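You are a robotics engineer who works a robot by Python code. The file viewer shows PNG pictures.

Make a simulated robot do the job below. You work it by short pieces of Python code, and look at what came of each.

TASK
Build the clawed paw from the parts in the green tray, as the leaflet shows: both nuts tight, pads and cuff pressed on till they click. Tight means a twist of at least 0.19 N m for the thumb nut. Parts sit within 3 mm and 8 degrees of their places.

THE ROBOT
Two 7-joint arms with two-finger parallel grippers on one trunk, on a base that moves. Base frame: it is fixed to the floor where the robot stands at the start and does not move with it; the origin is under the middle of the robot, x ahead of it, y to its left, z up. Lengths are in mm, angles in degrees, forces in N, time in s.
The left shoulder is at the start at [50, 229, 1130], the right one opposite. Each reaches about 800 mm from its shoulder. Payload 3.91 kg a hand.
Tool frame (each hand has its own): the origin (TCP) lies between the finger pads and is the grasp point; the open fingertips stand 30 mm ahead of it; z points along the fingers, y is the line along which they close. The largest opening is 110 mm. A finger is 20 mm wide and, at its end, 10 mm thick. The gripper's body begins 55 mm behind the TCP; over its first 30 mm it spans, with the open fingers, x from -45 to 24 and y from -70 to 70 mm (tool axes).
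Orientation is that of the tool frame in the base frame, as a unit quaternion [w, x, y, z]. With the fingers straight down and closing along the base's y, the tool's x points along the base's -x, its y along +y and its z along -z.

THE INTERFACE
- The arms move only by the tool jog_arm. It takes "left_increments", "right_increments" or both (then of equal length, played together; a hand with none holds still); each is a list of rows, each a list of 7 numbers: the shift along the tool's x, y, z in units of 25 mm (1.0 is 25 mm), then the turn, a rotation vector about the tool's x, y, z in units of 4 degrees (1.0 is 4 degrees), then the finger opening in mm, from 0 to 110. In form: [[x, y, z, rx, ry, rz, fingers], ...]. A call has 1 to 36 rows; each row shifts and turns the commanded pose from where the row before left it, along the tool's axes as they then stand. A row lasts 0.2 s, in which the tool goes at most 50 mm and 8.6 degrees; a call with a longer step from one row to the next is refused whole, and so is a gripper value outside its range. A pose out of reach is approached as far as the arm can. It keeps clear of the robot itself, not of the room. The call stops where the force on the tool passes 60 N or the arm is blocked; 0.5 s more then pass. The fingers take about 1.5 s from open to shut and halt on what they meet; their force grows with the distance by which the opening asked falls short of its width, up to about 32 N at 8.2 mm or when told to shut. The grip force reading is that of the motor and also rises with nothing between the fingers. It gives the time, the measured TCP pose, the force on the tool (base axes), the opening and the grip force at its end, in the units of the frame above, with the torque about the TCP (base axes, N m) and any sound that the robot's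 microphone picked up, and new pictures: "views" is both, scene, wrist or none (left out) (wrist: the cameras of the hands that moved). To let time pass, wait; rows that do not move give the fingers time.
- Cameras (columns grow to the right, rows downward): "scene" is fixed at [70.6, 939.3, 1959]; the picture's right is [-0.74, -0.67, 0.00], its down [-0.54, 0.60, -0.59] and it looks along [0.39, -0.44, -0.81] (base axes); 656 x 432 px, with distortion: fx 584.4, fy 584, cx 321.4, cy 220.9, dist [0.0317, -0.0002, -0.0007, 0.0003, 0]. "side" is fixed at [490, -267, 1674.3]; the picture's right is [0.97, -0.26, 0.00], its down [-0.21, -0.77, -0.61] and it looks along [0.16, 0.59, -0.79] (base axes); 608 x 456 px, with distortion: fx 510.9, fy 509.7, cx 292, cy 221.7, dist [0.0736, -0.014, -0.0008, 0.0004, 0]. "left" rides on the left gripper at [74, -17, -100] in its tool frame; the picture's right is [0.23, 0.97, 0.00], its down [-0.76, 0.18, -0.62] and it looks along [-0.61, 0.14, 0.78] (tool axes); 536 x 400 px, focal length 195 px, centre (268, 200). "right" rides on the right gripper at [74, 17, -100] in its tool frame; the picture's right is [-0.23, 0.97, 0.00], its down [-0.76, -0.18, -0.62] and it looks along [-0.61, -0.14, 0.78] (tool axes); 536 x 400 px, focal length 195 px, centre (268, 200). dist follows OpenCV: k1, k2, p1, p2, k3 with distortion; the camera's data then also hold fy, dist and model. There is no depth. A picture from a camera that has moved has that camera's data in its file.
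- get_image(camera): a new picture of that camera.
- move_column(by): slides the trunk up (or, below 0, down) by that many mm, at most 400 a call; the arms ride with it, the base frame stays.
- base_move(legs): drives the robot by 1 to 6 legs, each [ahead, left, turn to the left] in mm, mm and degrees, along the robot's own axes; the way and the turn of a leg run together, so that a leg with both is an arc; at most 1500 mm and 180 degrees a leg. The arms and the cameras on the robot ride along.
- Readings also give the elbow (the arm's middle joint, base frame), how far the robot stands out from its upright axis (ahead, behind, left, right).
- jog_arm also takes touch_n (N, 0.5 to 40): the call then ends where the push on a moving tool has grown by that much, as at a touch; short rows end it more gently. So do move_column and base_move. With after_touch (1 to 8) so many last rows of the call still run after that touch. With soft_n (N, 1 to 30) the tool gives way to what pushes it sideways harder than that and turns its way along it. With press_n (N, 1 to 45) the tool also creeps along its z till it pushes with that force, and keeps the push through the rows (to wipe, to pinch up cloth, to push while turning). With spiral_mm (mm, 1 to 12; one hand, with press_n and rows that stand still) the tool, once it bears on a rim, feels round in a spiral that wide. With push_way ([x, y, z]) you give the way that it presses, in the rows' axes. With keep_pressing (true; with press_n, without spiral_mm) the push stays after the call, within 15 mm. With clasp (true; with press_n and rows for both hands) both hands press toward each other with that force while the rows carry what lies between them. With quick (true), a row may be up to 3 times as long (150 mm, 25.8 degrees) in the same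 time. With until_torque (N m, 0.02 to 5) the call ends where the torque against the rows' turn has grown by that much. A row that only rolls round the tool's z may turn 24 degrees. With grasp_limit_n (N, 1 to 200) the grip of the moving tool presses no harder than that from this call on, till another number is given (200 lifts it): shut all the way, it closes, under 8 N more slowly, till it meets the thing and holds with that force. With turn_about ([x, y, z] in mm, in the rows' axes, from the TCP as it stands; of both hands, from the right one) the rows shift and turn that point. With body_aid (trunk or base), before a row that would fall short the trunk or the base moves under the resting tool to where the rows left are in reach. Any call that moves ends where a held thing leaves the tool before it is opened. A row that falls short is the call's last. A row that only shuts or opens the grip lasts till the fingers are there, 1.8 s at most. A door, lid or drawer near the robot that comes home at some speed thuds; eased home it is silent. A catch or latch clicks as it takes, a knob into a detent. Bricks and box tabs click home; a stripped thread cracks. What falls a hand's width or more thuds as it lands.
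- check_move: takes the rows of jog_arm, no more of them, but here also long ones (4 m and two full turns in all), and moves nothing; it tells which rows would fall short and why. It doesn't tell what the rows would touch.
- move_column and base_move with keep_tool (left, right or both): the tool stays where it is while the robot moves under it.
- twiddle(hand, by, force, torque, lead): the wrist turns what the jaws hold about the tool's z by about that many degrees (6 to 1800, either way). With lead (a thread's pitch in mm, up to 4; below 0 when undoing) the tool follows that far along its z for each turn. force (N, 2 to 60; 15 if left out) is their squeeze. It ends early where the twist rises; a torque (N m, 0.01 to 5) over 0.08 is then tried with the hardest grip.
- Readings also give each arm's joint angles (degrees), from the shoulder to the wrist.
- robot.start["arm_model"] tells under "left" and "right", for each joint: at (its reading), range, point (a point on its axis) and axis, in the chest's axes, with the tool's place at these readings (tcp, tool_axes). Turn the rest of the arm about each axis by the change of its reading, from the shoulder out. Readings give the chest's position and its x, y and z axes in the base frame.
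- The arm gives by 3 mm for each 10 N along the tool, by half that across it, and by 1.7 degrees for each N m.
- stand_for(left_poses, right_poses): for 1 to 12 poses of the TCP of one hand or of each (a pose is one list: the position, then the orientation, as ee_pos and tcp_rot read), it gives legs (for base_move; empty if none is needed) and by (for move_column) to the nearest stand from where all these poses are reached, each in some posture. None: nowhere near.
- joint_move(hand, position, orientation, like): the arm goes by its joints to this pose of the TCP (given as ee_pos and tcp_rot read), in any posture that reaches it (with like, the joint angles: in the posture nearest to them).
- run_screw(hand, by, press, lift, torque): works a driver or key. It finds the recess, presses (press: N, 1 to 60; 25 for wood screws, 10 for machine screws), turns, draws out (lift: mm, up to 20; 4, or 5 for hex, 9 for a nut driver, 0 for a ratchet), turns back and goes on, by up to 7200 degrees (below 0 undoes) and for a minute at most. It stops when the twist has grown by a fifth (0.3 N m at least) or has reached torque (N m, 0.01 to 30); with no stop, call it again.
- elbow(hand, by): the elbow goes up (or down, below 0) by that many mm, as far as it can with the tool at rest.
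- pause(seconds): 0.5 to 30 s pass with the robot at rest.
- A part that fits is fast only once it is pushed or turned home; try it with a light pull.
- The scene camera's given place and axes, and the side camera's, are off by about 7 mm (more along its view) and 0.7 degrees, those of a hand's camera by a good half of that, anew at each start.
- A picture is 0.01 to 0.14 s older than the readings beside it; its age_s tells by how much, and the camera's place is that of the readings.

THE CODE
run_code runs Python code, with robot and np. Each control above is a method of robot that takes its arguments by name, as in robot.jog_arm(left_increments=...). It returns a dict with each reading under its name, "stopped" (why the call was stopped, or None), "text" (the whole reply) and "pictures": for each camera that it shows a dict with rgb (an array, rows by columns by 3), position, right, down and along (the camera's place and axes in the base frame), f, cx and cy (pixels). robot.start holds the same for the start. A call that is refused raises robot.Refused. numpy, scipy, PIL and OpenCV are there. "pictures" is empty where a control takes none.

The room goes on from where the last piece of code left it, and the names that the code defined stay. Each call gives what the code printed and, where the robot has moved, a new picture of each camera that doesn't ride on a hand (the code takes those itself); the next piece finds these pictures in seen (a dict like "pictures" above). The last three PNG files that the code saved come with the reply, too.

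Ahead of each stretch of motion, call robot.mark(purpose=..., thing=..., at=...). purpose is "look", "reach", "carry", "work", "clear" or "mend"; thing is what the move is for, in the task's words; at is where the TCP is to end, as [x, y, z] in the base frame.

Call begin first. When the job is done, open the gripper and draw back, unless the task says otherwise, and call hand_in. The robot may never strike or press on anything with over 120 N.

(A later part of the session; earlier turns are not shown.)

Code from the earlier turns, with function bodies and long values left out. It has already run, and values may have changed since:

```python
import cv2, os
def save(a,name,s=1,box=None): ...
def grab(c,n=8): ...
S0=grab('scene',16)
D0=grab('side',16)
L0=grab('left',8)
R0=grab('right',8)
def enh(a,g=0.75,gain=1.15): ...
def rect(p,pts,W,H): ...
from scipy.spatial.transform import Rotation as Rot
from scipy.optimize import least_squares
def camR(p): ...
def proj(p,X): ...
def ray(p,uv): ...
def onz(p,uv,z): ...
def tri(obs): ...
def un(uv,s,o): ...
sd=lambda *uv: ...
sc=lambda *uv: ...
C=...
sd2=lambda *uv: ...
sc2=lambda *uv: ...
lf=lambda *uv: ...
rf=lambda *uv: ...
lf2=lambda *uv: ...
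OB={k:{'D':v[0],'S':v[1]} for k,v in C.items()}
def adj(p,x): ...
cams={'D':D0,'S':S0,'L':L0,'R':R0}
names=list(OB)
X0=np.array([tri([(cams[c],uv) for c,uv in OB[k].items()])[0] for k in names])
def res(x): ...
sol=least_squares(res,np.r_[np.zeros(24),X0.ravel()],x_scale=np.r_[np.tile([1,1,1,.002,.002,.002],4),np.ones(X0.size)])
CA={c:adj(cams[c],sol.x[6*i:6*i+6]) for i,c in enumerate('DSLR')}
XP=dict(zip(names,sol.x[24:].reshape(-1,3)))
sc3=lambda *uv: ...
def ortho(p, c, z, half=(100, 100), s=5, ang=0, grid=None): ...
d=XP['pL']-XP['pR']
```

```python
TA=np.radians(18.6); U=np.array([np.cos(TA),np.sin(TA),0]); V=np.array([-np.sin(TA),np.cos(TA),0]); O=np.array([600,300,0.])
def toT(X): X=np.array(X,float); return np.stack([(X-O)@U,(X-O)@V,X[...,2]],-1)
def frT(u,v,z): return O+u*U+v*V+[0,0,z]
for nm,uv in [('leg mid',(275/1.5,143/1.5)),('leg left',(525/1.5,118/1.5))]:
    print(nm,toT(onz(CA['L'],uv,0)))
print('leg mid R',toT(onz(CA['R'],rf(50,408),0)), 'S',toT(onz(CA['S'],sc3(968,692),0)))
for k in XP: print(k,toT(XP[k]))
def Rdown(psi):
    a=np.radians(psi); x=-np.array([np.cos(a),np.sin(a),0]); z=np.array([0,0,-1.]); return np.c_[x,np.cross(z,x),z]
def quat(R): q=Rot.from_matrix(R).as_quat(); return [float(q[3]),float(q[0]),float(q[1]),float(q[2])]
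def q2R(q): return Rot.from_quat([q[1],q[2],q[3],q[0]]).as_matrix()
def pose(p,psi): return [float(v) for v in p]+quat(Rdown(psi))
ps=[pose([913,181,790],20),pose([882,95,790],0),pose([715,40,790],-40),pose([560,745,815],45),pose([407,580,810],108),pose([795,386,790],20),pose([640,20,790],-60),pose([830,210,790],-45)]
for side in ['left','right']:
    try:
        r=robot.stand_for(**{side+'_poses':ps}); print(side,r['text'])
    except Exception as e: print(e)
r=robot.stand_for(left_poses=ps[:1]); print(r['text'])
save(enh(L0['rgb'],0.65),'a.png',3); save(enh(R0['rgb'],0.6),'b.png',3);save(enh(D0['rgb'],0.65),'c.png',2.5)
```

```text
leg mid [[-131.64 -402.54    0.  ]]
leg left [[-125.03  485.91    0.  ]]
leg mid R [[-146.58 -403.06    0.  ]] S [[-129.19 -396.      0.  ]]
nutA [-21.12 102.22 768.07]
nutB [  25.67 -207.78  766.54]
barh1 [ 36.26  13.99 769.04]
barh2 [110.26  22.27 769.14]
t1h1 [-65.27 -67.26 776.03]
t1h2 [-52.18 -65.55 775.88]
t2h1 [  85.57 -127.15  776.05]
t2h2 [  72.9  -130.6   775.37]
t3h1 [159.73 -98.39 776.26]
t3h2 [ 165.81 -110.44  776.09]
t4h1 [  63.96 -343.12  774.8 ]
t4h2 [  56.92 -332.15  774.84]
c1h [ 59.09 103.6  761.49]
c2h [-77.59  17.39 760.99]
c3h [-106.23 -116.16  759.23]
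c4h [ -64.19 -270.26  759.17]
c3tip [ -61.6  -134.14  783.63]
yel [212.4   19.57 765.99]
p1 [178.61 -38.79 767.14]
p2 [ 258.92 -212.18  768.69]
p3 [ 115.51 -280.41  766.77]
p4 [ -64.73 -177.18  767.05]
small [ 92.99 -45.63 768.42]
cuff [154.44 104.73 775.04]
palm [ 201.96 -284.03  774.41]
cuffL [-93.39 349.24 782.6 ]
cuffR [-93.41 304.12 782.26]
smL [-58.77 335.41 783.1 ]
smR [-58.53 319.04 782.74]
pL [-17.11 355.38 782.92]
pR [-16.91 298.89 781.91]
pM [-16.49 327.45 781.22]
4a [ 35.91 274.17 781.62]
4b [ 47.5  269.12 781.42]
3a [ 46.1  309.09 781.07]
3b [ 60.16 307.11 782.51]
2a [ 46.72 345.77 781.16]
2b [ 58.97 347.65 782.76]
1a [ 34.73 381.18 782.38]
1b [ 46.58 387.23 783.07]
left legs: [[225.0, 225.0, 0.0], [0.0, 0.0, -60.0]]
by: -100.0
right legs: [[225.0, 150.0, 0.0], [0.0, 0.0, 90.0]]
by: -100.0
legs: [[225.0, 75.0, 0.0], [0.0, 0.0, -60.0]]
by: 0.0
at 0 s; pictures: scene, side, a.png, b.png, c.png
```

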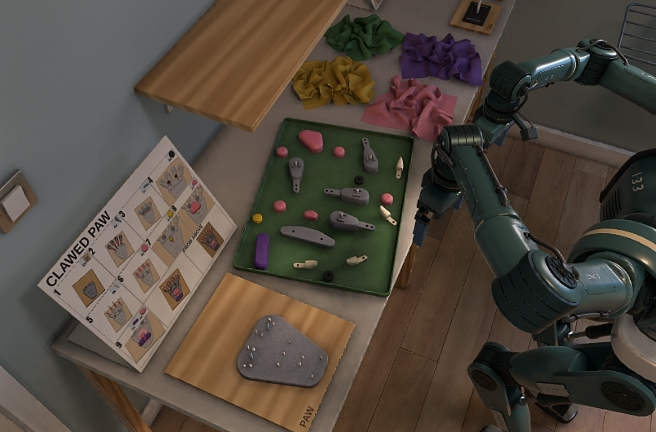

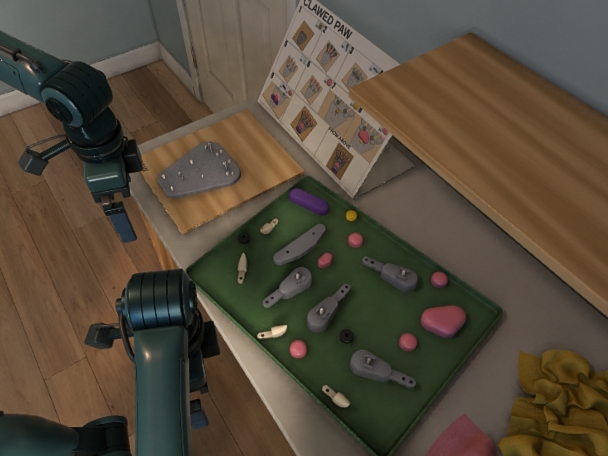

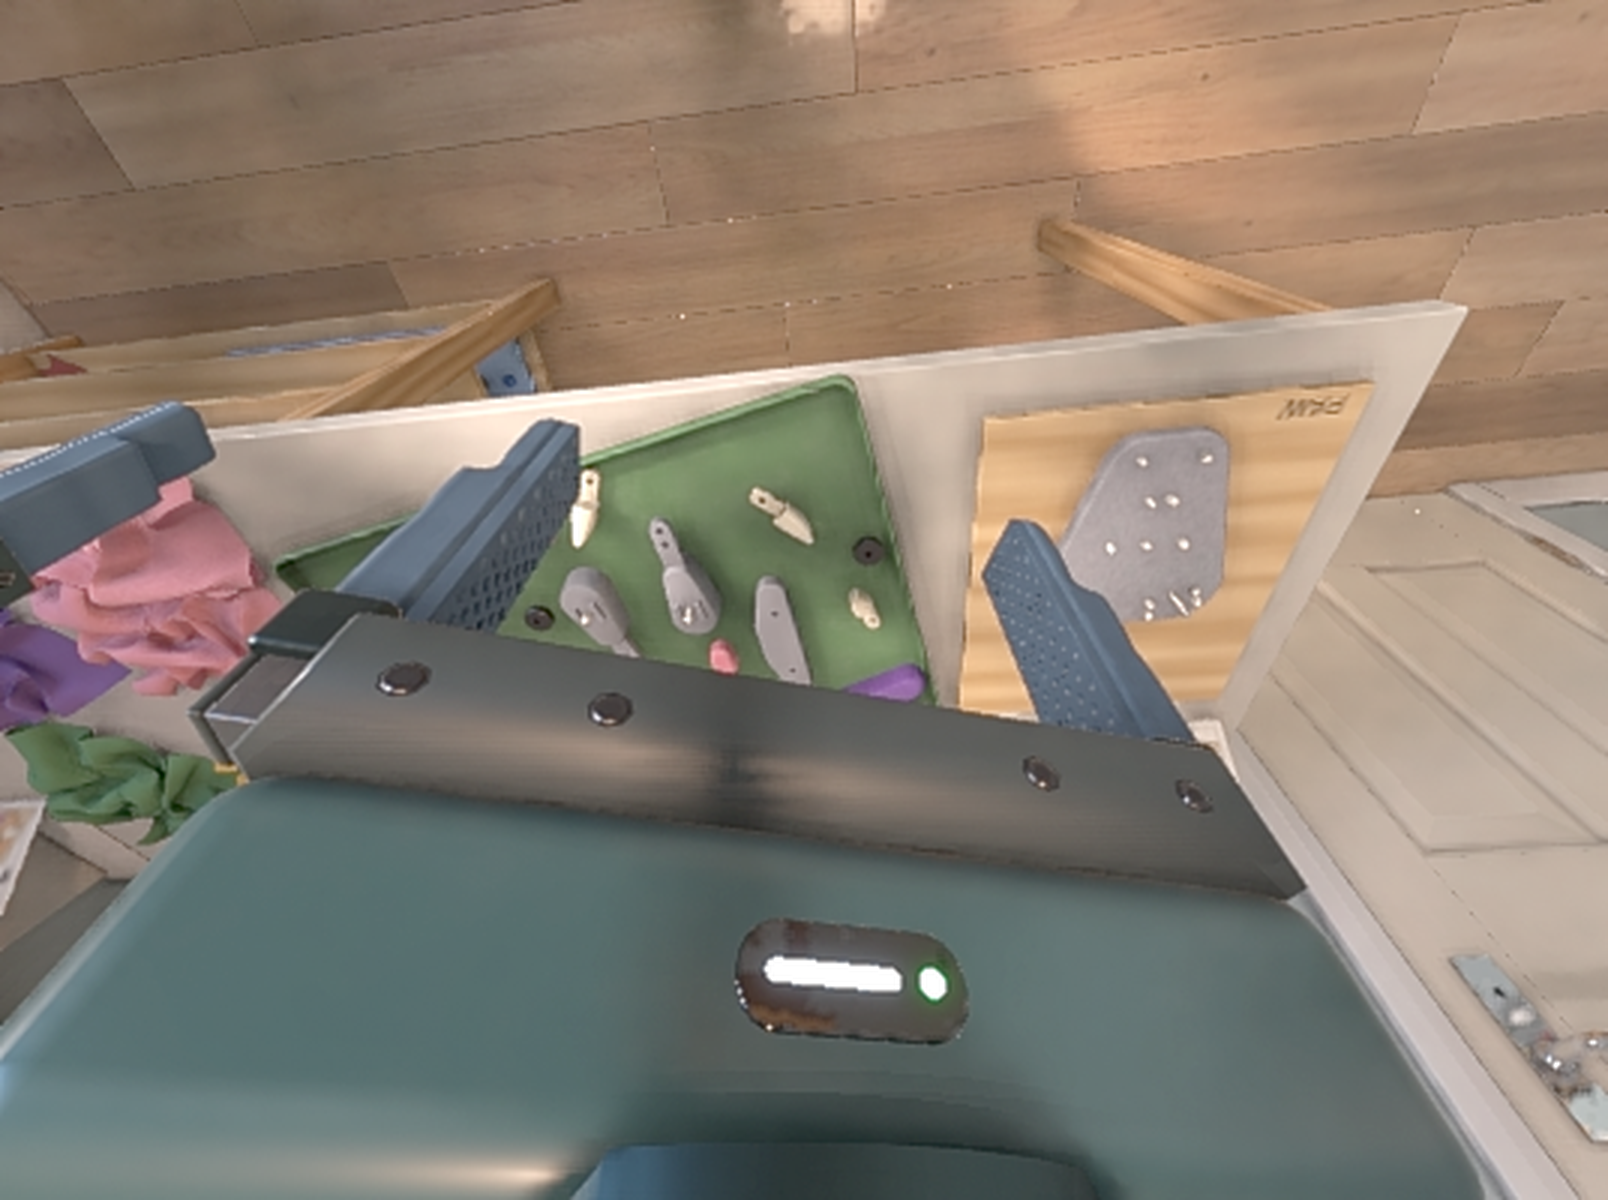

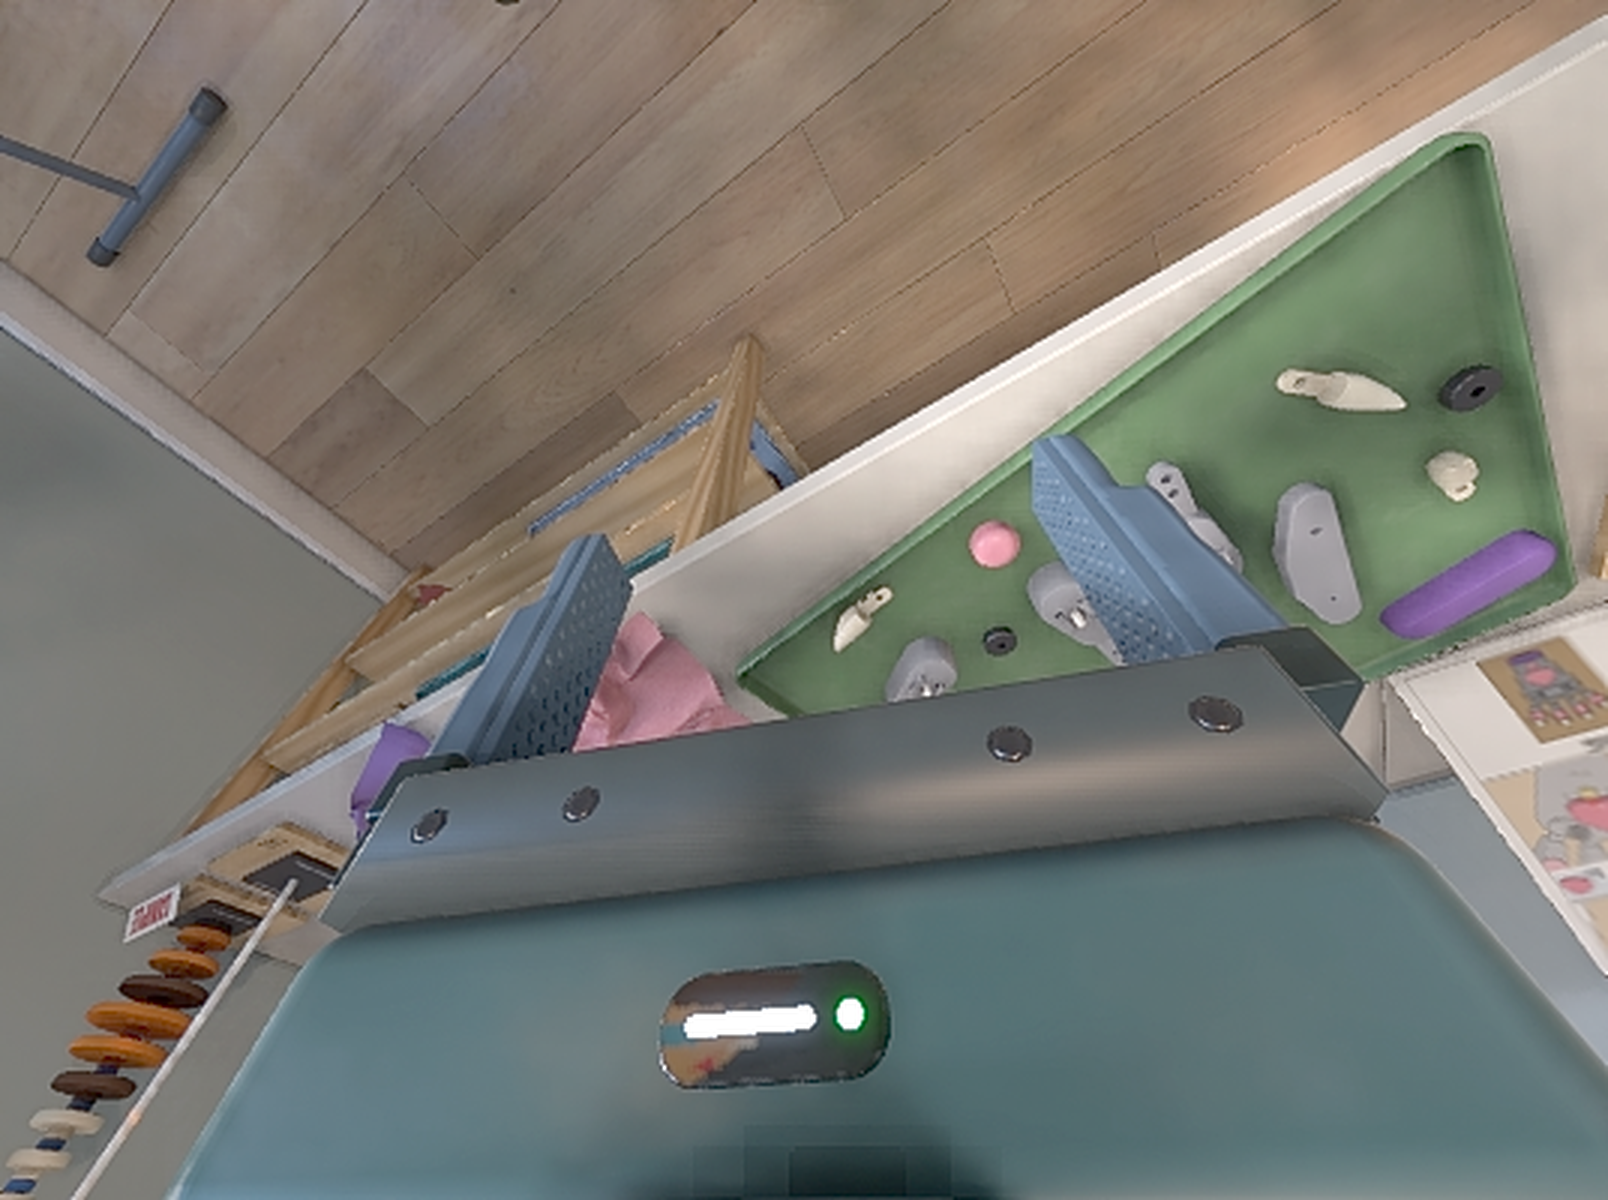

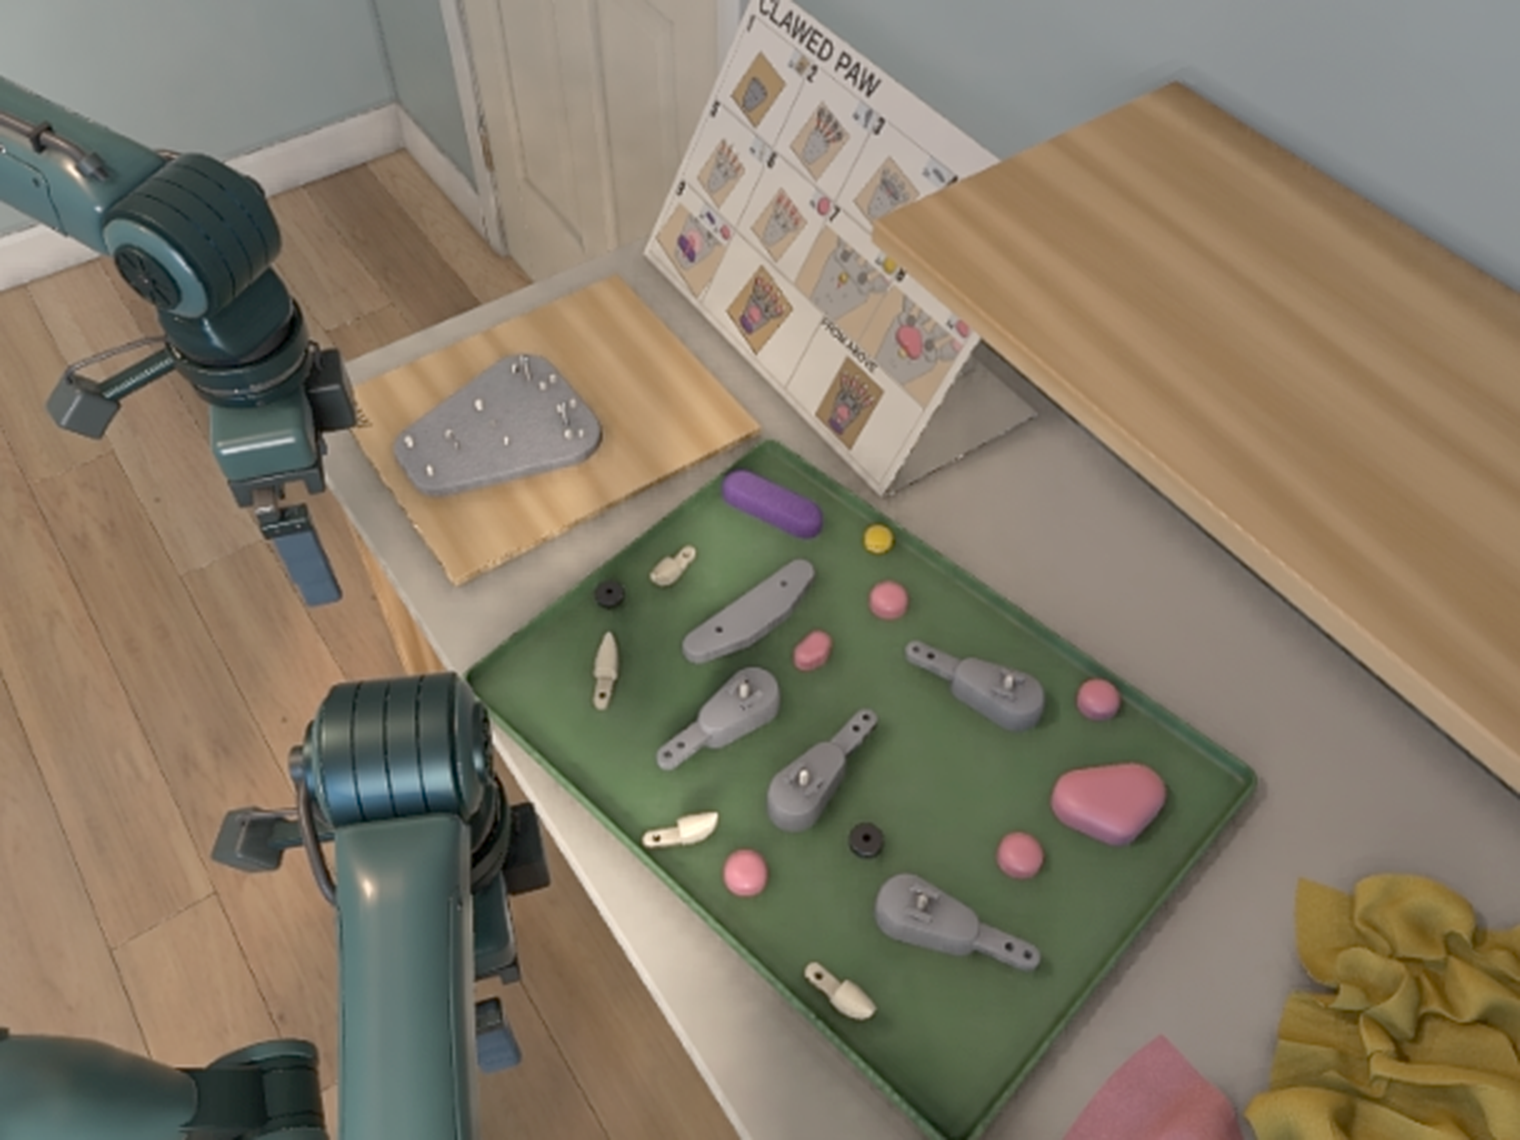

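```python
AM=robot.start['arm_model']
def fk(q,hand='left',full=False):
    m=AM[hand]; T=np.eye(4); pts=[]
    for i in range(7):
        a=np.array(m['axis'][i]); a=a/np.linalg.norm(a); p=np.array(m['point'][i])
        pts.append(T[:3,:3]@p+T[:3,3])
        R=Rot.from_rotvec(a*np.radians(q[i]-m['at'][i])).as_matrix()
        A=np.eye(4); A[:3,:3]=R; A[:3,3]=p-R@p; T=T@A
    P=T[:3,:3]@np.array(m['tcp'])+T[:3,3]; R=T[:3,:3]@np.array(m['tool_axes']).T
    return (P,R,pts) if full else (P,R)
def Rz(a): return Rot.from_euler('z',a,degrees=True).as_matrix()
def ik(p,R,stand,q0,hand='left',w=0.02):
    x,y,h,cz=stand; Rb=Rz(h); pc=Rb.T@(np.array(p)-[x,y,cz]); Rc=Rb.T@R
    lo,hi=np.array(AM[hand]['range']).T
    def f(q):
        P,Rr=fk(q,hand); return np.r_[P-pc,Rot.from_matrix(Rr@Rc.T).as_rotvec()*200,w*(q-q0)]
    s=least_squares(f,np.clip(q0,lo+2.1,hi-2.1),bounds=(lo+2,hi-2),max_nfev=40)
    return s.x,np.linalg.norm(s.fun[:6])
q0=np.array(AM['left']['at'])
for q4 in [2,10,20,30,40,60]:
    q=q0.copy(); q[3]=q4; P_,R_,pts=fk(q,full=True); print(q4,np.linalg.norm(pts[5]-pts[1]))
# left knee from scene + estimate
for nm,uv in [('Lknee',sc3(1165,905)),('Rknee',sc3(1190,845)),('Lhip',sc3(1490,950))]:
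    d=ray(CA['S'],uv)[0]
    for yy in ([150,190] if nm[0]=='L' else [-100,-50,0]):
        t=(yy-CA['S']['position'][1])/d[1]; print(nm,CA['S']['position']+t*d)
# finger tip corners in the left camera
for nm,uv in [('tipL inner near',(578/3,425/3)),('tipL inner far',(578/3,478/3)),('tipR inner near',(1010/3,521/3)),('tipR inner far',(983/3,575/3))]:
    print(nm,uv)
Rt=q2R(robot.start['left_tcp_rot']); pt=np.array(robot.start['left_ee_pos'])
for x in (10,-10):
    for y in (-55,55): print(x,y,proj(L0,pt+Rt@[x,y,30])*3,proj(CA['L'],pt+Rt@[x,y,30])*3)
print(Rt.T@(L0['position']-pt), camR(L0)@Rt)
Rt=q2R(robot.start['right_tcp_rot']); pt=np.array(robot.start['right_ee_pos'])
print(Rt.T@(R0['position']-pt), camR(R0)@Rt)
```

```text
2 610.5510159064052
10 611.1122496708495
20 607.6291786114009
30 599.5229509316298
40 586.8553123436303
60 548.2558120025071
Lknee [157.32 150.   368.02]
Lknee [153.01 190.   448.82]
Rknee [ 197.16 -100.     66.23]
Rknee [191.15 -50.   157.42]
Rknee [185.14   0.   248.62]
Lhip [-97.23 150.   703.25]
Lhip [-88.6  190.   767.01]
tipL inner near (192.66666666666666, 141.66666666666666)
tipL inner far (192.66666666666666, 159.33333333333334)
tipR inner near (336.6666666666667, 173.66666666666666)
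tipR inner far (327.6666666666667, 191.66666666666666)
10 -55 [[576.15 423.69]] [[563.69 414.62]]
10 55 [[1017.31  518.04]] [[1006.88  510.27]]
-10 -55 [[576.87 499.04]] [[565.47 490.77]]
-10 55 [[984.93 579.01]] [[975.16 571.82]]
[  72.8   -16.1  -100.35] [[ 0.23  0.97 -0.  ]
 [-0.76  0.18 -0.62]
 [-0.61  0.14  0.78]]
[ 73.3  18.  -99.5] [[-0.23  0.97  0.  ]
 [-0.76 -0.18 -0.62]
 [-0.61 -0.14  0.78]]
at 0 s; pictures: none, as the robot has not moved
```

```python
tg={'t1':([615,243,795],26),'t2':([668,172,795],-146),'t3':([828,212,795],-45),'t4':([720,36,795],141),
's1':(frT(90,408,805),44),'s4':(frT(90,247,805),-6),'bar':([663,340,792],-65),'barP':(frT(50,327,815),-71),'barP2':(frT(50,327,815),108),'nutA':([547,390,790],0),
'c2':([528,315,790],73),'c1':([605,404,790],-145),'c3':([560,155,790],-3),'c4':([640,5,790],-53),'cl1':(frT(120,422,825),44),'p2':([913,181,790],30),'palm':([882,95,790],0),'yel':([795,386,790],30),'cuffP':(frT(-93,327,810),-71)}
def stand_from(us,vs,h,cz=1130):
    s=frT(us,vs,0)-Rz(h)@[50,229,0]; return (s[0],s[1],h,cz)
for us,vs,h in [(-240,40,-15),(-240,40,-30),(-245,30,0)]:
    st=stand_from(us,vs,h); print('stand',np.round(st),toT([st[0],st[1],0]))
    for k,(p,psi) in tg.items():
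        qq=np.array([20,70,30,90,100,-80,40.])
        q,e=ik(p,Rdown(0),st,qq)
        q[6]=q[6]+psi*np.sign(AM['left']['axis'][6][2]); q2=q.copy()
        P_,R_,pts=fk(q,full=True)
        print('  ',k,np.round(q),round(e,1),'elbow',np.round(toT(Rz(h)@pts[3]+[st[0],st[1],st[3]])))
```

```text
stand [ 252.   53.  -15. 1130.] [-408.37 -123.07    0.  ]
   t1 [   3.   54.  -23.  130.   52. -100.   86.] 0.0 elbow [-78. 230. 945.]
   t2 [  22.   40.  -35.  117.   47. -107.  -86.] 0.0 elbow [-46. 139. 909.]
   t3 [  41.   35.  -34.   80.   47. -101.   -9.] 0.0 elbow [  5.  79. 943.]
   t4 [  39.   18.  -46.   93.   41. -108.  204.] 0.0 elbow [-28.  -4. 908.]
   s1 [-48.  53.  61.  74.  66. -89.  12.] 0.0 elbow [-198.  323. 1008.]
   s4 [-44.  50.  49. 103.  63. -93.  -9.] 0.0 elbow [-203.  313.  986.]
   bar [ -8.  68.  -8. 118.  63. -87. -21.] 0.0 elbow [ -79.  276. 1008.]
   barP [-52.  43.  62.  99.  63. -95. -88.] 0.0 elbow [-250.  317.  990.]
   barP2 [-52.  43.  62.  99.  63. -95.  91.] 0.0 elbow [-250.  317.  990.]
   nutA [-50.  47.  32. 135.  53. -91.  29.] 0.0 elbow [-234.  315.  985.]
   c2 [-44.  59.  12. 142.  49. -88. 125.] 4.0 elbow [-171.  315. 1002.]
   c1 [ -40.   56.   27.  124.   59.  -90. -115.] 0.0 elbow [-174.  310.  991.]
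   c3 [  10.   39.  -39.  135.   39. -111.   70.] 0.0 elbow [-89. 161. 887.]
   c4 [  39.   18.  -58.  104.   44. -107.   26.] 0.1 elbow [-30.  -2. 905.]
   cl1 [-43.  60.  59.  64.  65. -91.   9.] 0.0 elbow [-163.  320. 1020.]
   p2 [ 57.  21. -37.  45.  41. -92.  54.] 0.0 elbow [ 28. -20. 984.]
   palm [ 56.  14. -41.  51.  40. -94.  35.] 0.0 elbow [ 12. -51. 973.]
   yel [ 23.  56. -20.  85.  58. -94.  52.] 0.0 elbow [-27. 201. 971.]
   cuffP [-64.  18.  70. 118.  63. -92. -96.] 0.0 elbow [-390.  278.  997.]
stand [ 202.   88.  -30. 1130.] [-444.84  -73.93    0.  ]
   t1 [-16.  65.  -4. 130.  58. -89.  93.] 0.0 elbow [-41. 239. 998.]
   t2 [  12.   51.  -22.  117.   53. -102.  -81.] 0.0 elbow [-23. 150. 937.]
   t3 [ 33.  47. -24.  80.  52. -98.  -6.] 0.0 elbow [ 13.  87. 957.]
   t4 [  37.   29.  -37.   93.   44. -106.  206.] 0.0 elbow [-17.   1. 918.]
   s1 [-61.  42.  73.  74.  69. -87.  13.] 0.0 elbow [-199.  327. 1020.]
   s4 [-53.  39.  63. 103.  62. -94.  -9.] 0.0 elbow [-203.  312.  984.]
   bar [-34.  58.  24. 118.  60. -90. -23.] 0.0 elbow [-88. 272. 990.]
   barP [-61.  32.  72.  99.  65. -93. -87.] 0.0 elbow [-251.  322. 1000.]
   barP2 [-61.  32.  72.  99.  65. -93.  92.] 0.0 elbow [-251.  322. 1000.]
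   nutA [-57.  33.  44. 135.  53. -92.  29.] 0.0 elbow [-237.  312.  980.]
   c2 [-53.  43.  28. 142.  48. -92. 122.] 4.0 elbow [-186.  309.  985.]
   c1 [ -49.   42.   43.  124.   56.  -93. -117.] 0.0 elbow [-182.  302.  973.]
   c3 [   2.   47.  -27.  135.   44. -105.   76.] 0.0 elbow [-57. 167. 914.]
   c4 [  34.   27.  -45.  104.   44. -108.   26.] 0.0 elbow [-32.  -3. 903.]
   cl1 [-60.  48.  75.  64.  69. -89.  10.] 0.0 elbow [-164.  324. 1029.]
   p2 [ 53.  34. -30.  45.  44. -91.  54.] 0.0 elbow [ 30. -18. 987.]
   palm [ 53.  27. -33.  51.  42. -94.  35.] 0.0 elbow [ 14. -49. 975.]
   yel [ -1.  69.  -4.  85.  70. -84.  57.] 0.0 elbow [ -10.  218. 1020.]
   cuffP [-64.   4.  77. 118.  62. -93. -96.] 0.0 elbow [-389.  275.  991.]
stand [ 308.   21.    0. 1130.] [-365.43 -171.09    0.  ]
   t1 [  13.   46.  -34.  130.   47. -106.   78.] 0.0 elbow [-113.  213.  916.]
   t2 [  27.   31.  -45.  117.   44. -110.  -91.] 0.0 elbow [-68. 129. 894.]
   t3 [  45.   24.  -43.   80.   45. -102.  -12.] 0.0 elbow [ -5.  69. 936.]
   t4 [  43.   10.  -59.   94.   43. -107.  204.] 0.0 elbow [-26.  -2. 912.]
   s1 [-31.  67.  36.  70.  70. -86.  12.] 0.0 elbow [-195.  318. 1025.]
   s4 [-32.  64.  28. 100.  68. -88.  -8.] 0.0 elbow [-202.  315. 1014.]
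   bar [ 11.  56. -24. 118.  56. -97. -29.] 0.0 elbow [-115.  252.  956.]
   barP [-40.  56.  46.  96.  65. -93. -89.] 0.0 elbow [-250.  311.  998.]
   barP2 [-40.  56.  46.  96.  65. -93.  90.] 0.0 elbow [-250.  311.  998.]
   nutA [-40.  61.  17. 133.  56. -87.  30.] 0.0 elbow [-232.  315. 1008.]
   c2 [-24.  68. -11. 142.  50. -86. 124.] 0.9 elbow [-181.  311. 1015.]
   c1 [ -20.   73.   -2.  123.   64.  -81. -113.] 0.0 elbow [-162.  314. 1037.]
   c3 [  15.   34.  -51.  135.   37. -113.   65.] 0.0 elbow [-115.  156.  878.]
   c4 [  34.    7.  -61.  105.   36. -113.   18.] 0.0 elbow [-68. -10. 878.]
   cl1 [-21.  74.  24.  60.  76. -84.   9.] 0.0 elbow [-160.  318. 1050.]
   p2 [ 59.   8. -43.  45.  40. -92.  52.] 0.0 elbow [ 23. -26. 983.]
   palm [ 58.   4. -51.  52.  43. -94.  35.] 0.0 elbow [ 12. -51. 975.]
   yel [ 35.  44. -31.  84.  52. -98.  47.] 0.0 elbow [-40. 180. 951.]
   cuffP [-60.  33.  63. 116.  63. -92. -97.] 0.0 elbow [-388.  271.  997.]
at 0 s; pictures: none, as the robot has not moved
```

```python
print('rack foot',onz(CA['R'],(100/3,250/3),0),onz(CA['R'],(208/3,100/3),0))
st=stand_from(-255,30,-10); print(st,toT([st[0],st[1],0]))
leg=Rz(5)@[st[0],st[1],0]
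robot.mark(purpose='reach',thing='toe in the green tray',at=[668,254,1081])
r=robot.base_move(legs=[[float(leg[0]),float(leg[1]),-10.0]])
print(r['text']); LAST=r
L1=grab('left',4)
Rt=q2R(r['left_tcp_rot']); pt=np.array(r['left_ee_pos'])
print(Rt.T@(L1['position']-pt), Rot.from_matrix((camR(L1)@Rt)@(camR(L0)@q2R(robot.start['left_tcp_rot'])).T).as_rotvec(degrees=True))
save(enh(L1['rgb']),'a.png',3)
```

```text
rack foot [[  218.38 -1132.77     0.  ]] [[ 104.14 -799.36    0.  ]]
(np.float64(259.7444558322761), np.float64(30.259861872830555), -10, 1130) [-408.52 -147.12    0.  ]
time_s: 2.2
left_ee_pos: [666.6, 245.6, 1080.9]
left_tcp_rot: [0.0, 0.09, 0.996, 0.0]
left_contact_force: [0.4, 0.2, -0.7]
left_ft_torque: [0.01, 0.0, 0.0]
left_grip_width: 110.0
left_grip_force: 0.1
left_joint angles: [-18.1, 126.8, 30.8, 118.7, 124.5, -80.5, 41.6]
left_elbow: [470.6, 470.9, 1309.7]
right_ee_pos: [672.6, -30.2, 1013.3]
right_tcp_rot: [-0.001, 0.09, 0.996, 0.0]
right_contact_force: [-0.3, -0.2, 0.9]
right_ft_torque: [0.01, 0.02, -0.03]
right_grip_width: 110.1
right_grip_force: 0.0
right_joint angles: [86.6, 10.3, -72.6, 93.6, -92.4, 107.0, -97.6]
right_elbow: [565.4, -294.9, 1119.2]
trunk travel left (down, up): [-350.0, 153.0]
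robot x, y, heading: [260.4, 32.1, -10.3]
stands out: [461.0, 295.0, 546.0, 325.0]
chest position: [260.9, 28.5, 1129.8]
chest axes: [[0.9836, -0.1805, -0.0003], [0.1805, 0.9836, 0.0], [0.0003, -0.0001, 1.0]]
[  73.18  -17.91 -100.2 ] [ 0.01  0.12 -0.07]
at 2 s; pictures: scene, side, a.png
```

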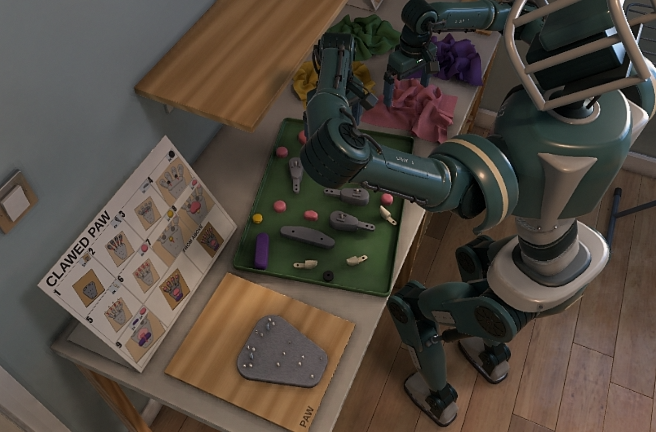

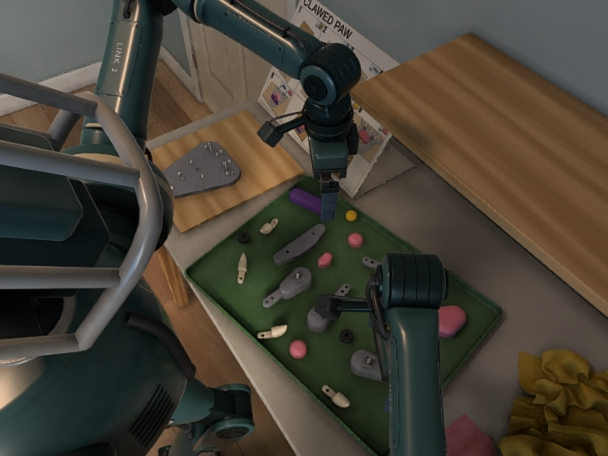

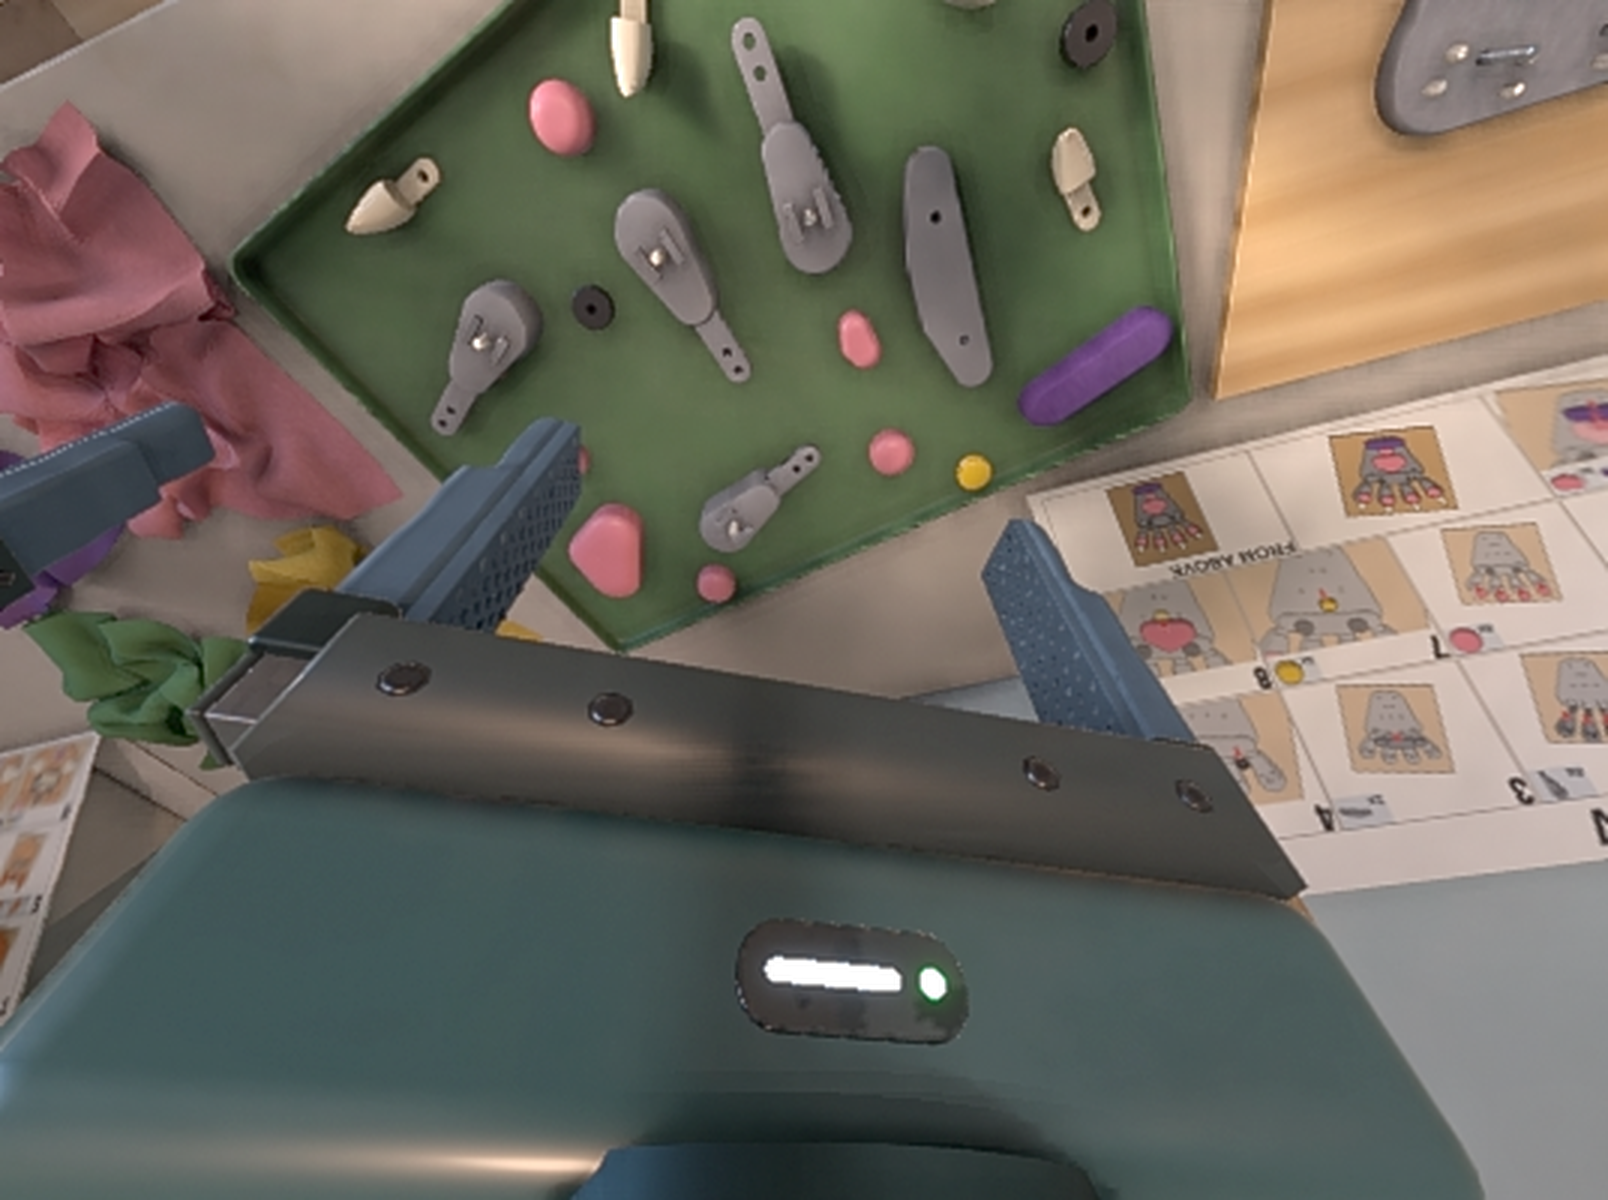

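```python
L1=grab('left',8)
save(enh(L1['rgb']),'a.png',7,(130,0,345,205))
im=np.ascontiguousarray(enh(L1['rgb'])[115:280,335:536][::-1,::-1]); save(im,'b.png',8)
save(enh(L1['rgb']),'c.png',7,(325,0,536,150))
print(L1['position'],camR(L1))
```

```text
[ 591.4  241.1 1181.1] [[-0.05  1.    0.  ]
 [ 0.78  0.04  0.62]
 [ 0.62  0.03 -0.78]]
at 2 s; pictures: a.png, b.png, c.png
```

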